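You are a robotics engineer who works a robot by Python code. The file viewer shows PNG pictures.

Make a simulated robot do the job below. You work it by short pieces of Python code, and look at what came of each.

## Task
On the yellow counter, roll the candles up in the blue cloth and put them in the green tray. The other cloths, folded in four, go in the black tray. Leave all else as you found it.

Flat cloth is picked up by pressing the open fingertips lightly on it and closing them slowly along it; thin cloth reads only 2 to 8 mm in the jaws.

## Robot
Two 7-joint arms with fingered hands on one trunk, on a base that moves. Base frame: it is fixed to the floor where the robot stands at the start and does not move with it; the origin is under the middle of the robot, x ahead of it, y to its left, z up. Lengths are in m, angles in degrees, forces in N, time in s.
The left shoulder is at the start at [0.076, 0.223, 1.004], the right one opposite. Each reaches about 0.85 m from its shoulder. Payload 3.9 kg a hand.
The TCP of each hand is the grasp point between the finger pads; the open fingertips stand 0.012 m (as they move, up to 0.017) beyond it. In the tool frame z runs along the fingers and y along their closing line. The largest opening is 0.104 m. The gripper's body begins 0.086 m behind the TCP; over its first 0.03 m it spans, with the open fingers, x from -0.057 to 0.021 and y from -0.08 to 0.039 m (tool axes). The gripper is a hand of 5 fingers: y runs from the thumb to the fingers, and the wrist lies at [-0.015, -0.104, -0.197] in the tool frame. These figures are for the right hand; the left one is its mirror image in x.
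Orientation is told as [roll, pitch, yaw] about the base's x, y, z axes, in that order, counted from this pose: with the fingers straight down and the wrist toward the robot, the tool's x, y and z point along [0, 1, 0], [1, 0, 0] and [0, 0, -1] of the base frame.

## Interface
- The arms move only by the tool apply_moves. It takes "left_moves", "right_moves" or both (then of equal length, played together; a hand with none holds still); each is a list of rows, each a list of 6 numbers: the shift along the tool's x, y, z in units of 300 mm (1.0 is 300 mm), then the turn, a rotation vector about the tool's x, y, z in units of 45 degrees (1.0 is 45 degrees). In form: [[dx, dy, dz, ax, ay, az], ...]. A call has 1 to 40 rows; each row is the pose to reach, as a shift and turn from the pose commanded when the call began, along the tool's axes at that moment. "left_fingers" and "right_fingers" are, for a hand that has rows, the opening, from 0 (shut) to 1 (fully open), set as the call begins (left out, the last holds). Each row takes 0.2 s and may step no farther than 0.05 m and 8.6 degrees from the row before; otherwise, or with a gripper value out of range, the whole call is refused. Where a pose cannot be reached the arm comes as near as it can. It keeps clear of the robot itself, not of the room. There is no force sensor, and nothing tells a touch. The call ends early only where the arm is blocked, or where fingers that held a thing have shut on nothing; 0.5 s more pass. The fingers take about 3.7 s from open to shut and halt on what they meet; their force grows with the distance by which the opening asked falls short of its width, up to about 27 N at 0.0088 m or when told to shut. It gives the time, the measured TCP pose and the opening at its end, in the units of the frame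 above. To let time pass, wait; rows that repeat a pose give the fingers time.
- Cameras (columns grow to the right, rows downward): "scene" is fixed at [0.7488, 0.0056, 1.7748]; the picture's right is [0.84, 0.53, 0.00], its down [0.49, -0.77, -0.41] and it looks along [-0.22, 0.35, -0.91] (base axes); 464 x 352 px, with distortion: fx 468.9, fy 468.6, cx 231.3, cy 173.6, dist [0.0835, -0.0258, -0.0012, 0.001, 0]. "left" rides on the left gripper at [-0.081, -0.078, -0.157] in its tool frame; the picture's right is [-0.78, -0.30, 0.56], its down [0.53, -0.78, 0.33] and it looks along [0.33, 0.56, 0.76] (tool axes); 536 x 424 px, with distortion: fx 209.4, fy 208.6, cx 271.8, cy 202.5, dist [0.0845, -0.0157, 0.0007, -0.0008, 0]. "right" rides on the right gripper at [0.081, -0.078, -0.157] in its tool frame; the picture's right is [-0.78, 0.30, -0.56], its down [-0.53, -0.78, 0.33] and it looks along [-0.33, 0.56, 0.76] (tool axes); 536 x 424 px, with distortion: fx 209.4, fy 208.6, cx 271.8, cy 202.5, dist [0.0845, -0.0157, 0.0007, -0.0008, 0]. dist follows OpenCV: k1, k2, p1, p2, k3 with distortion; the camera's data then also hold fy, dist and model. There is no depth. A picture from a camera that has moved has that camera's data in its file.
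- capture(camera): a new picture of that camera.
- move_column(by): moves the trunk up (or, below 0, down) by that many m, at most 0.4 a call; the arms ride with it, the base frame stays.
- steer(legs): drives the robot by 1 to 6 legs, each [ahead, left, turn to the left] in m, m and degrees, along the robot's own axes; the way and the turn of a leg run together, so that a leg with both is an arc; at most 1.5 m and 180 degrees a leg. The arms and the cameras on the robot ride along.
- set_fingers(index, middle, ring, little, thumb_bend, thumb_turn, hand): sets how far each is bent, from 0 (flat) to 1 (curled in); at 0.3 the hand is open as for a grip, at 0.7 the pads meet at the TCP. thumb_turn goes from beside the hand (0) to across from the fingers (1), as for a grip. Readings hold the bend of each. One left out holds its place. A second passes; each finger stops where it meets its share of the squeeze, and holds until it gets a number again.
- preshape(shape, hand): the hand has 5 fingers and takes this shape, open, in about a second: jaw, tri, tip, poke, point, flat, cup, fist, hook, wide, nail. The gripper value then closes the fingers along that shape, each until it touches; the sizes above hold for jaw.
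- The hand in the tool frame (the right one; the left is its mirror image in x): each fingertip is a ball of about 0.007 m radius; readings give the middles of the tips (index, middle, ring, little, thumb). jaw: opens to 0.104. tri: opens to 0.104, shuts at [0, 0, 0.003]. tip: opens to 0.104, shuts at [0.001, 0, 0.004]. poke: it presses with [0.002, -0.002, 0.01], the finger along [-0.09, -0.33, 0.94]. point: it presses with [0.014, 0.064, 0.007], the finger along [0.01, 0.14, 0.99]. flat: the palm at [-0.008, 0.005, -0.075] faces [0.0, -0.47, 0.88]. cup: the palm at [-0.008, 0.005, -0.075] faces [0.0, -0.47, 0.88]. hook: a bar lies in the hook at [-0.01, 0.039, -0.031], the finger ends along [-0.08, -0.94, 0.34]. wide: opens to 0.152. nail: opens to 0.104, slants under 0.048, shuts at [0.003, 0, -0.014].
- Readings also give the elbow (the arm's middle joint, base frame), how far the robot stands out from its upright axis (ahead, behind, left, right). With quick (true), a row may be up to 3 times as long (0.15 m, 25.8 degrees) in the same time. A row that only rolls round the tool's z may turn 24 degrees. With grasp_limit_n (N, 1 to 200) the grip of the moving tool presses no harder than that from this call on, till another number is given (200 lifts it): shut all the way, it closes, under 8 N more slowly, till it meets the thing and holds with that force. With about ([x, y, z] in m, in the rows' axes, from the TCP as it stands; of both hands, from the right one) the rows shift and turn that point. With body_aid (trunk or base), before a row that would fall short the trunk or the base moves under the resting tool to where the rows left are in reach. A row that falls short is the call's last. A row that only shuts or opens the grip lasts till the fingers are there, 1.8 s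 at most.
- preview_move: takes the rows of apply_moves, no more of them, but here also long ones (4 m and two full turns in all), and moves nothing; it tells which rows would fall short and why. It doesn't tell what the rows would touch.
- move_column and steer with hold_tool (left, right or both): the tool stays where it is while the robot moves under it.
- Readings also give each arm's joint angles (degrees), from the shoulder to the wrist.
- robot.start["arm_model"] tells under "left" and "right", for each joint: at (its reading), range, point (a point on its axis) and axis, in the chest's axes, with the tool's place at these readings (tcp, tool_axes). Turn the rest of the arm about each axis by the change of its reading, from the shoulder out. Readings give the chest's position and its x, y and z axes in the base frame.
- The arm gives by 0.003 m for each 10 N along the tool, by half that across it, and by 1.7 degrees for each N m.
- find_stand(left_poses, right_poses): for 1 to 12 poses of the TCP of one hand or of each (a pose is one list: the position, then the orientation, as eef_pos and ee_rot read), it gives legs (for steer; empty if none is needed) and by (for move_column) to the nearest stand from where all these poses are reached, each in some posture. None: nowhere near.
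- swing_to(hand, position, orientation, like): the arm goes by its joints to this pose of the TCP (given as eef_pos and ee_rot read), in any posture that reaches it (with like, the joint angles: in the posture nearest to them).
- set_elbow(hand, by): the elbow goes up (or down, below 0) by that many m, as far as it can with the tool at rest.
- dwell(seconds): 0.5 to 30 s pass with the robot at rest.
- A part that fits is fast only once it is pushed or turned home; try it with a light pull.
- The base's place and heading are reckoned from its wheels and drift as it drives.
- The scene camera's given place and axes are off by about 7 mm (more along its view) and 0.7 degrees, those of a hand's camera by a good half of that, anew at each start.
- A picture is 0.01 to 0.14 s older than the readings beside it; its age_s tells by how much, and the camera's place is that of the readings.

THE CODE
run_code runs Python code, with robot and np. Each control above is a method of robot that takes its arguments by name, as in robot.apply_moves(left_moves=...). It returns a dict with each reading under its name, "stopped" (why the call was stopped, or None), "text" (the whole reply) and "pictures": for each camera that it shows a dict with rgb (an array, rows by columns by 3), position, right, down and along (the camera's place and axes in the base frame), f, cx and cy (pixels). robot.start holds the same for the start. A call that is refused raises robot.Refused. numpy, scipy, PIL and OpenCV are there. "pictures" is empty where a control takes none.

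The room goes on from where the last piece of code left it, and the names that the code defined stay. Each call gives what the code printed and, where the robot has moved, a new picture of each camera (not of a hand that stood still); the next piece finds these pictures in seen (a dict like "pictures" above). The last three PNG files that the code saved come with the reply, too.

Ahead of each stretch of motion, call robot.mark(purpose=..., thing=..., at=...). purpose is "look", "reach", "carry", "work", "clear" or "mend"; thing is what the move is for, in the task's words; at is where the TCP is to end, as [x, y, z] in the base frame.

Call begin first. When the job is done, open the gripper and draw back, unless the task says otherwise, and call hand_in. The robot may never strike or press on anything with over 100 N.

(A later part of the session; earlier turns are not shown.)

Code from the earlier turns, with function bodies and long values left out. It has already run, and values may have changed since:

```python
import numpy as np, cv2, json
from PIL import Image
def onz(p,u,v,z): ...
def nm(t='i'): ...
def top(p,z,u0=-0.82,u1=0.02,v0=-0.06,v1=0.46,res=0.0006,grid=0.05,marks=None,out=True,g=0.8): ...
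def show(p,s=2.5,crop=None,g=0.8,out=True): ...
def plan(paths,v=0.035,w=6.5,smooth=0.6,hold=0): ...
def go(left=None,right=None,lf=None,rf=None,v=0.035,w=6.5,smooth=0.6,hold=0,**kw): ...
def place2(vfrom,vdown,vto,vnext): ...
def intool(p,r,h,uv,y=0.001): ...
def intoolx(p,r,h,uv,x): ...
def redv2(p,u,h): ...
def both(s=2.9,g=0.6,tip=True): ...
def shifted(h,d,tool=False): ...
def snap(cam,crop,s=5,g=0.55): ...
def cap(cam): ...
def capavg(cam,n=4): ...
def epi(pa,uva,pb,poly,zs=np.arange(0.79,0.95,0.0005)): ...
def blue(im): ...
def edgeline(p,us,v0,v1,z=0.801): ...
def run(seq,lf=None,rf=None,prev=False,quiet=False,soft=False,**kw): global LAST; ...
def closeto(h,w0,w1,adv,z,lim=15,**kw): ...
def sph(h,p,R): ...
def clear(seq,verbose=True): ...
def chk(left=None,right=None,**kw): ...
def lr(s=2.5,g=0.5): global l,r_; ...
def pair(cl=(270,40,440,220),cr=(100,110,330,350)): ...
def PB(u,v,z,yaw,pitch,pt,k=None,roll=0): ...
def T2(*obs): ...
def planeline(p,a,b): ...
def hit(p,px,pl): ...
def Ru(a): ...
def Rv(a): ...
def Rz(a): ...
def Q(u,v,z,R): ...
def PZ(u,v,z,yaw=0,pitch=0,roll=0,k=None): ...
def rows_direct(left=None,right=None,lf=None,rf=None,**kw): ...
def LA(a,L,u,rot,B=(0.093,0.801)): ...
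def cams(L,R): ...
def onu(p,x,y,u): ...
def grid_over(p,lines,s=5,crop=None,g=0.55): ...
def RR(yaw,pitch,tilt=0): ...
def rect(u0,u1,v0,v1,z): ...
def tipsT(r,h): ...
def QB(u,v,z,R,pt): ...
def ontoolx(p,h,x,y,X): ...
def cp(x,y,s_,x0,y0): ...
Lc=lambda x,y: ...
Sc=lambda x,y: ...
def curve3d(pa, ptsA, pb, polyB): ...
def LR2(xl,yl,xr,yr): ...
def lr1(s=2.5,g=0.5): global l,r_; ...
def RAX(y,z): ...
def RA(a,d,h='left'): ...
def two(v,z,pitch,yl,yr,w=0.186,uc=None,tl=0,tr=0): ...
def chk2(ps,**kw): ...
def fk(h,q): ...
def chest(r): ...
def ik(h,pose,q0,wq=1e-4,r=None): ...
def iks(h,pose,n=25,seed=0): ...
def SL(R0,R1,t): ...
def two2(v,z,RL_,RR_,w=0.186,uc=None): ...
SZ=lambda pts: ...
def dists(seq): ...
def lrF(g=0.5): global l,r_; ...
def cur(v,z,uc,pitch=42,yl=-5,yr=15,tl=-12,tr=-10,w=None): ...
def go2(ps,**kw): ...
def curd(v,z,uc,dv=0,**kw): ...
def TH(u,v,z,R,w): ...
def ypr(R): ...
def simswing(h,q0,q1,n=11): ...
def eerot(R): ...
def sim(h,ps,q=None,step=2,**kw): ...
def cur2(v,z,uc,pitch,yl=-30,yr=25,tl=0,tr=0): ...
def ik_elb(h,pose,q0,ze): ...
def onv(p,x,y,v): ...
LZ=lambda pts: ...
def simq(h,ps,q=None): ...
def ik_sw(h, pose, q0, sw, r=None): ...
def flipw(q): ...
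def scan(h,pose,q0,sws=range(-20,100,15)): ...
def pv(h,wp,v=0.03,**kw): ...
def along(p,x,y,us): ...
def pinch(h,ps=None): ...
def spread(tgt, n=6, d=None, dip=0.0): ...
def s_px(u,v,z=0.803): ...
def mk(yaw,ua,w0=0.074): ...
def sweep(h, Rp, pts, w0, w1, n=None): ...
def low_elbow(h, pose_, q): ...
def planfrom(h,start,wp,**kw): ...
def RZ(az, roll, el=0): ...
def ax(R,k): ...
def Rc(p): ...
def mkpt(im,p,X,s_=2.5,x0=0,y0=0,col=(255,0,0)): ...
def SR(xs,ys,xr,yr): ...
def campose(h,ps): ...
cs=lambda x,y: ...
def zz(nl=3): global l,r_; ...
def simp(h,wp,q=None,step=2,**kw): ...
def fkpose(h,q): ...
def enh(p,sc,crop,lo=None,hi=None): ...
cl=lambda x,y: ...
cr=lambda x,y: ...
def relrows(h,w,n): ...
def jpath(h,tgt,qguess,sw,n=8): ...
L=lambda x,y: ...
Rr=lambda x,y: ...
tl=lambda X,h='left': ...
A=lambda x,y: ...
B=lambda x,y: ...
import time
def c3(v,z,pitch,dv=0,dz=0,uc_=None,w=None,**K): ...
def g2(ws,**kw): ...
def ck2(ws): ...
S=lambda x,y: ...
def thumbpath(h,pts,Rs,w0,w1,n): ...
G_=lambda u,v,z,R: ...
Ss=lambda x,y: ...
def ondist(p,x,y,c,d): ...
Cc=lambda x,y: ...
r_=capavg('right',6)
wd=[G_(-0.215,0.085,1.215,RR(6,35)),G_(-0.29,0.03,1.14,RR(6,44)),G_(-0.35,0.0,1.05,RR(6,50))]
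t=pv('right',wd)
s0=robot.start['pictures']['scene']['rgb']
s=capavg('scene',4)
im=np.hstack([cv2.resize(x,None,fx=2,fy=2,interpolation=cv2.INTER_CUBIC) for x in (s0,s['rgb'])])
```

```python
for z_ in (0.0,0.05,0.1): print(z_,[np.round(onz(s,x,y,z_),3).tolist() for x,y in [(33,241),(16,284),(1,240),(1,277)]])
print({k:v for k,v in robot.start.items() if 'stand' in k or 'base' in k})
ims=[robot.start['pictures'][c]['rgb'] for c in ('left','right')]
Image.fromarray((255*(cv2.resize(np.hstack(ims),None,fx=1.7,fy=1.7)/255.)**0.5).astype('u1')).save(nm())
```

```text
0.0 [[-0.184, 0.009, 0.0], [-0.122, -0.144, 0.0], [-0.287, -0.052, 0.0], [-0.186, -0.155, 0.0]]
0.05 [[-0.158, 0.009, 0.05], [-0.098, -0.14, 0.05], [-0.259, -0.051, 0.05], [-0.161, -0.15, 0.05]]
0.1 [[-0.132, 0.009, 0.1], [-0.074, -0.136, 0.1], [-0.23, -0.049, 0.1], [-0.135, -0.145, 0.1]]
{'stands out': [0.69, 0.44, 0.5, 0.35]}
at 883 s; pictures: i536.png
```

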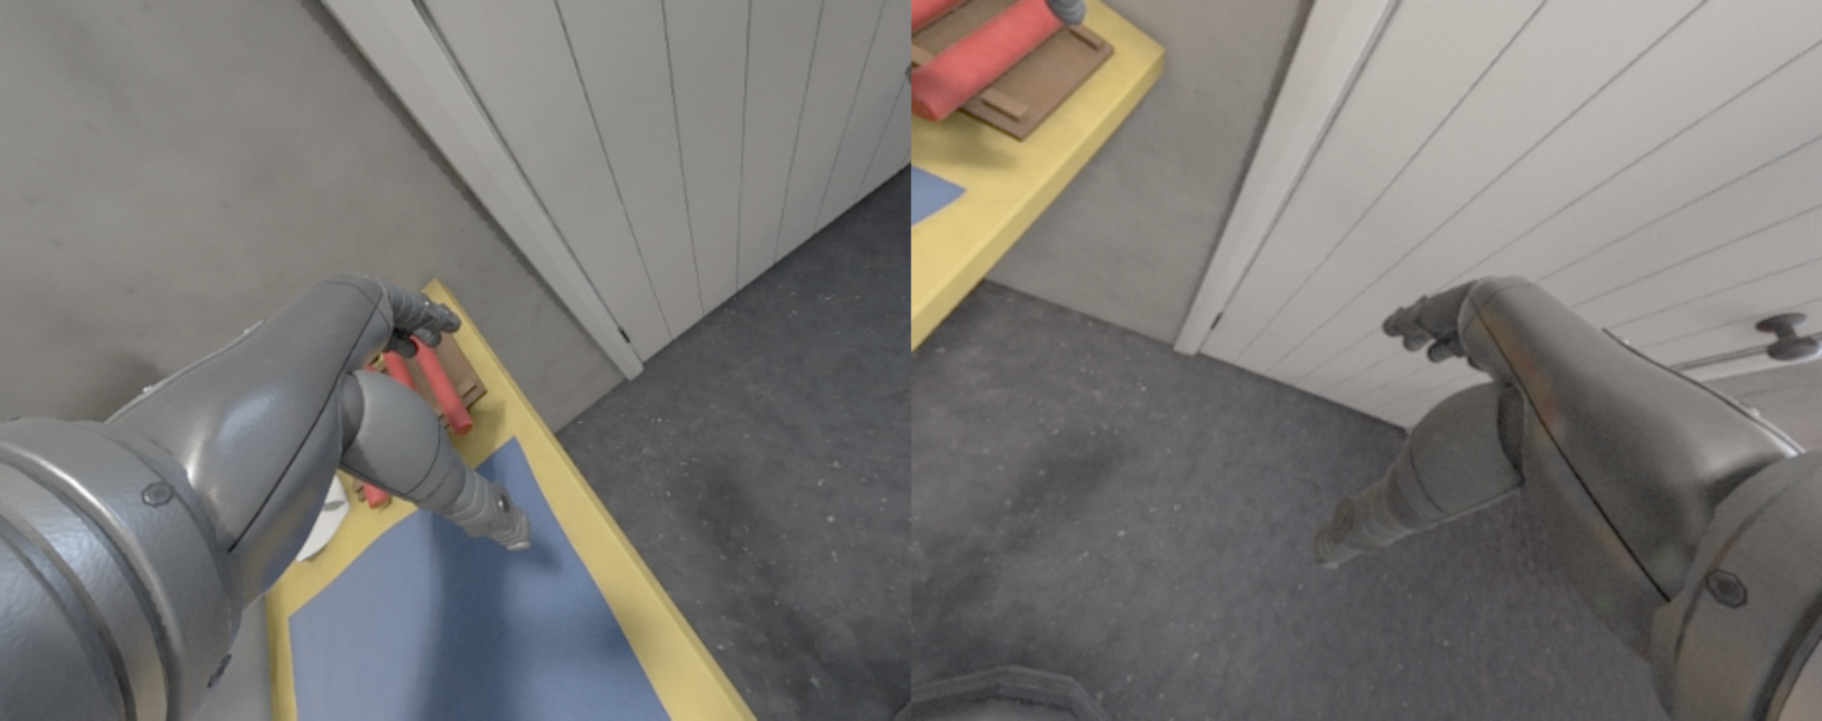

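```python
import os,glob,re
print(os.getcwd());fs=sorted(glob.glob('**/*.png',recursive=True),key=os.path.getmtime);print(len(fs),fs[:25])
def teal(a):
    a=a.astype(int);r_c,g_c,b_c=a[...,0],a[...,1],a[...,2]
    return int(((g_c>r_c*1.45)&(b_c>r_c*1.55)&(abs(b_c-g_c)<0.25*g_c)&(b_c>=g_c)&(g_c>30)).sum())
hits=[]
for f in fs:
    try: a=np.array(Image.open(f).convert('RGB'))
    except: continue
    t=teal(a)
    if t>150: hits.append((f,a.shape[:2],t))
print(hits[:40])
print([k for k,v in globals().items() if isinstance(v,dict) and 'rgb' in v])
```

```text
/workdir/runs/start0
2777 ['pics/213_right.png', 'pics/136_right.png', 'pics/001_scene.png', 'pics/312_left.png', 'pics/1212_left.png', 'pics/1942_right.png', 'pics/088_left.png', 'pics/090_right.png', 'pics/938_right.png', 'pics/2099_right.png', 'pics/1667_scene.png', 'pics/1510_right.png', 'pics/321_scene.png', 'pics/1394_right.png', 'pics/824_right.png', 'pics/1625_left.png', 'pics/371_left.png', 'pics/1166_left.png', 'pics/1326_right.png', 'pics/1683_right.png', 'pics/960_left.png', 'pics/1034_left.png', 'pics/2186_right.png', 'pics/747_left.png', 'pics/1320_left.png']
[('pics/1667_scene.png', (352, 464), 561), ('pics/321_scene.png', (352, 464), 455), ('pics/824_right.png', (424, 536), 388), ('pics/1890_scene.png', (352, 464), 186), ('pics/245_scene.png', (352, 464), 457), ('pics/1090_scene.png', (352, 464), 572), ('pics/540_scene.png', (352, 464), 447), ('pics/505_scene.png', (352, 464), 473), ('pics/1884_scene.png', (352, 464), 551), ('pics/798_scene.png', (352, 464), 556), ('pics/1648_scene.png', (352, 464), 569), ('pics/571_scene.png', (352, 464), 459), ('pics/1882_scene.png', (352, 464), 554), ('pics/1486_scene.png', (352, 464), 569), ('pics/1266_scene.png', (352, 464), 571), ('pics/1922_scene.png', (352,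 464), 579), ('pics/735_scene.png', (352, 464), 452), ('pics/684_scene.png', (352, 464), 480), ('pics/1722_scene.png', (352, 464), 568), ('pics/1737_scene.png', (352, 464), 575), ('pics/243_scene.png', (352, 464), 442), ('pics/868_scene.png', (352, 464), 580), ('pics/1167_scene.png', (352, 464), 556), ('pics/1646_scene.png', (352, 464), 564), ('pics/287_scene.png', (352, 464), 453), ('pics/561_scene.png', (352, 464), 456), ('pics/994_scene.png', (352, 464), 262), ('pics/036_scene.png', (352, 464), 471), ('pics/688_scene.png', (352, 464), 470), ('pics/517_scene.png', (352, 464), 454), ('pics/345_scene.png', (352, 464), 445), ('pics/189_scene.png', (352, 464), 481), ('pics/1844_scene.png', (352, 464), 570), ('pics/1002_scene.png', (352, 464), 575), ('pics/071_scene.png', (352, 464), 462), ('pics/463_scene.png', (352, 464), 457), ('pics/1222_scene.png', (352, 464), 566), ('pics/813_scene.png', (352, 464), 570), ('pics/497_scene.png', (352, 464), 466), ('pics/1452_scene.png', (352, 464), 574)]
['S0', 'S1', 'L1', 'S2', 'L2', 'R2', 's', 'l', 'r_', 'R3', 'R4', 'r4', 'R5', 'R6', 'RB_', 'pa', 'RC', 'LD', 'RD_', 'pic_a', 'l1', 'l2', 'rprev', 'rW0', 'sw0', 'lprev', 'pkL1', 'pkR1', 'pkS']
at 883 s; pictures: none, as the robot has not moved
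```

```python
num=lambda f:int(re.search(r'(\d+)_',os.path.basename(f)).group(1))
sc=sorted(glob.glob('pics/*_scene.png'),key=num)[:12]
print([(f,teal(np.array(Image.open(f).convert('RGB')))) for f in sc])
ims=[]
for f in sc[:9]:
    a=np.array(Image.open(f).convert('RGB'));a=np.ascontiguousarray((255*(a/255.)**0.6).astype('u1'));cv2.putText(a,f,(200,340),0,0.5,(255,255,0),1);ims.append(a)
Image.fromarray(np.vstack([np.hstack(ims[i:i+3]) for i in (0,3,6)])).save(nm())
```

```text
[('pics/000_scene.png', 0), ('pics/001_scene.png', 0), ('pics/004_scene.png', 0), ('pics/007_scene.png', 37), ('pics/011_scene.png', 0), ('pics/013_scene.png', 460), ('pics/016_scene.png', 480), ('pics/019_scene.png', 482), ('pics/021_scene.png', 467), ('pics/023_scene.png', 463), ('pics/026_scene.png', 466), ('pics/028_scene.png', 485)]
at 883 s; pictures: i537.png
```

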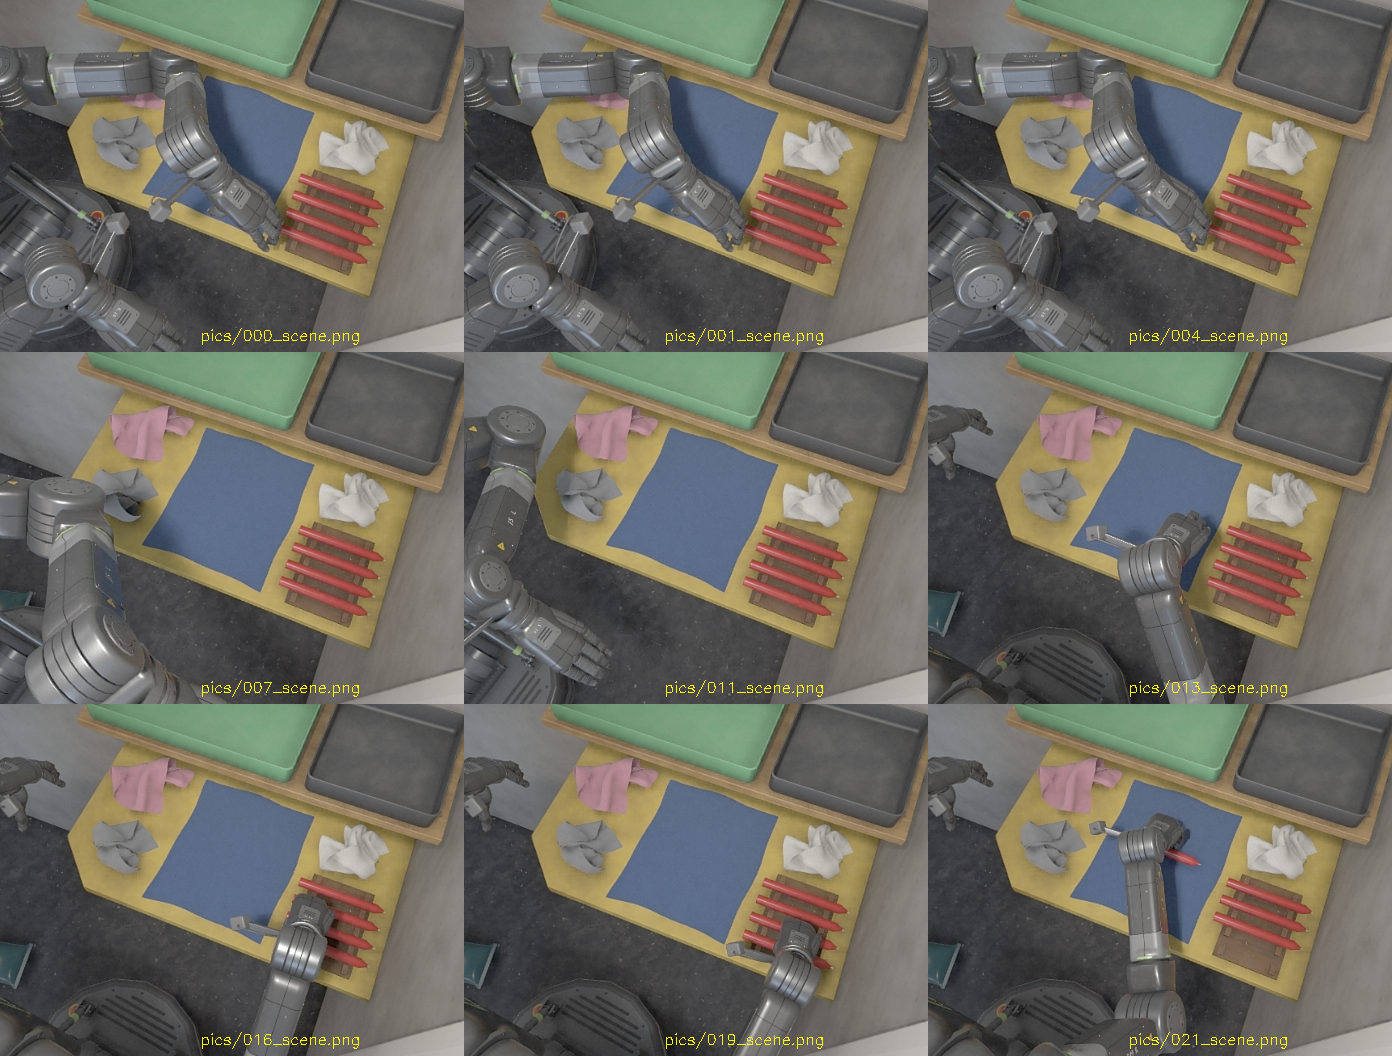

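Request:
hand_in()

```text
Handed in.
```

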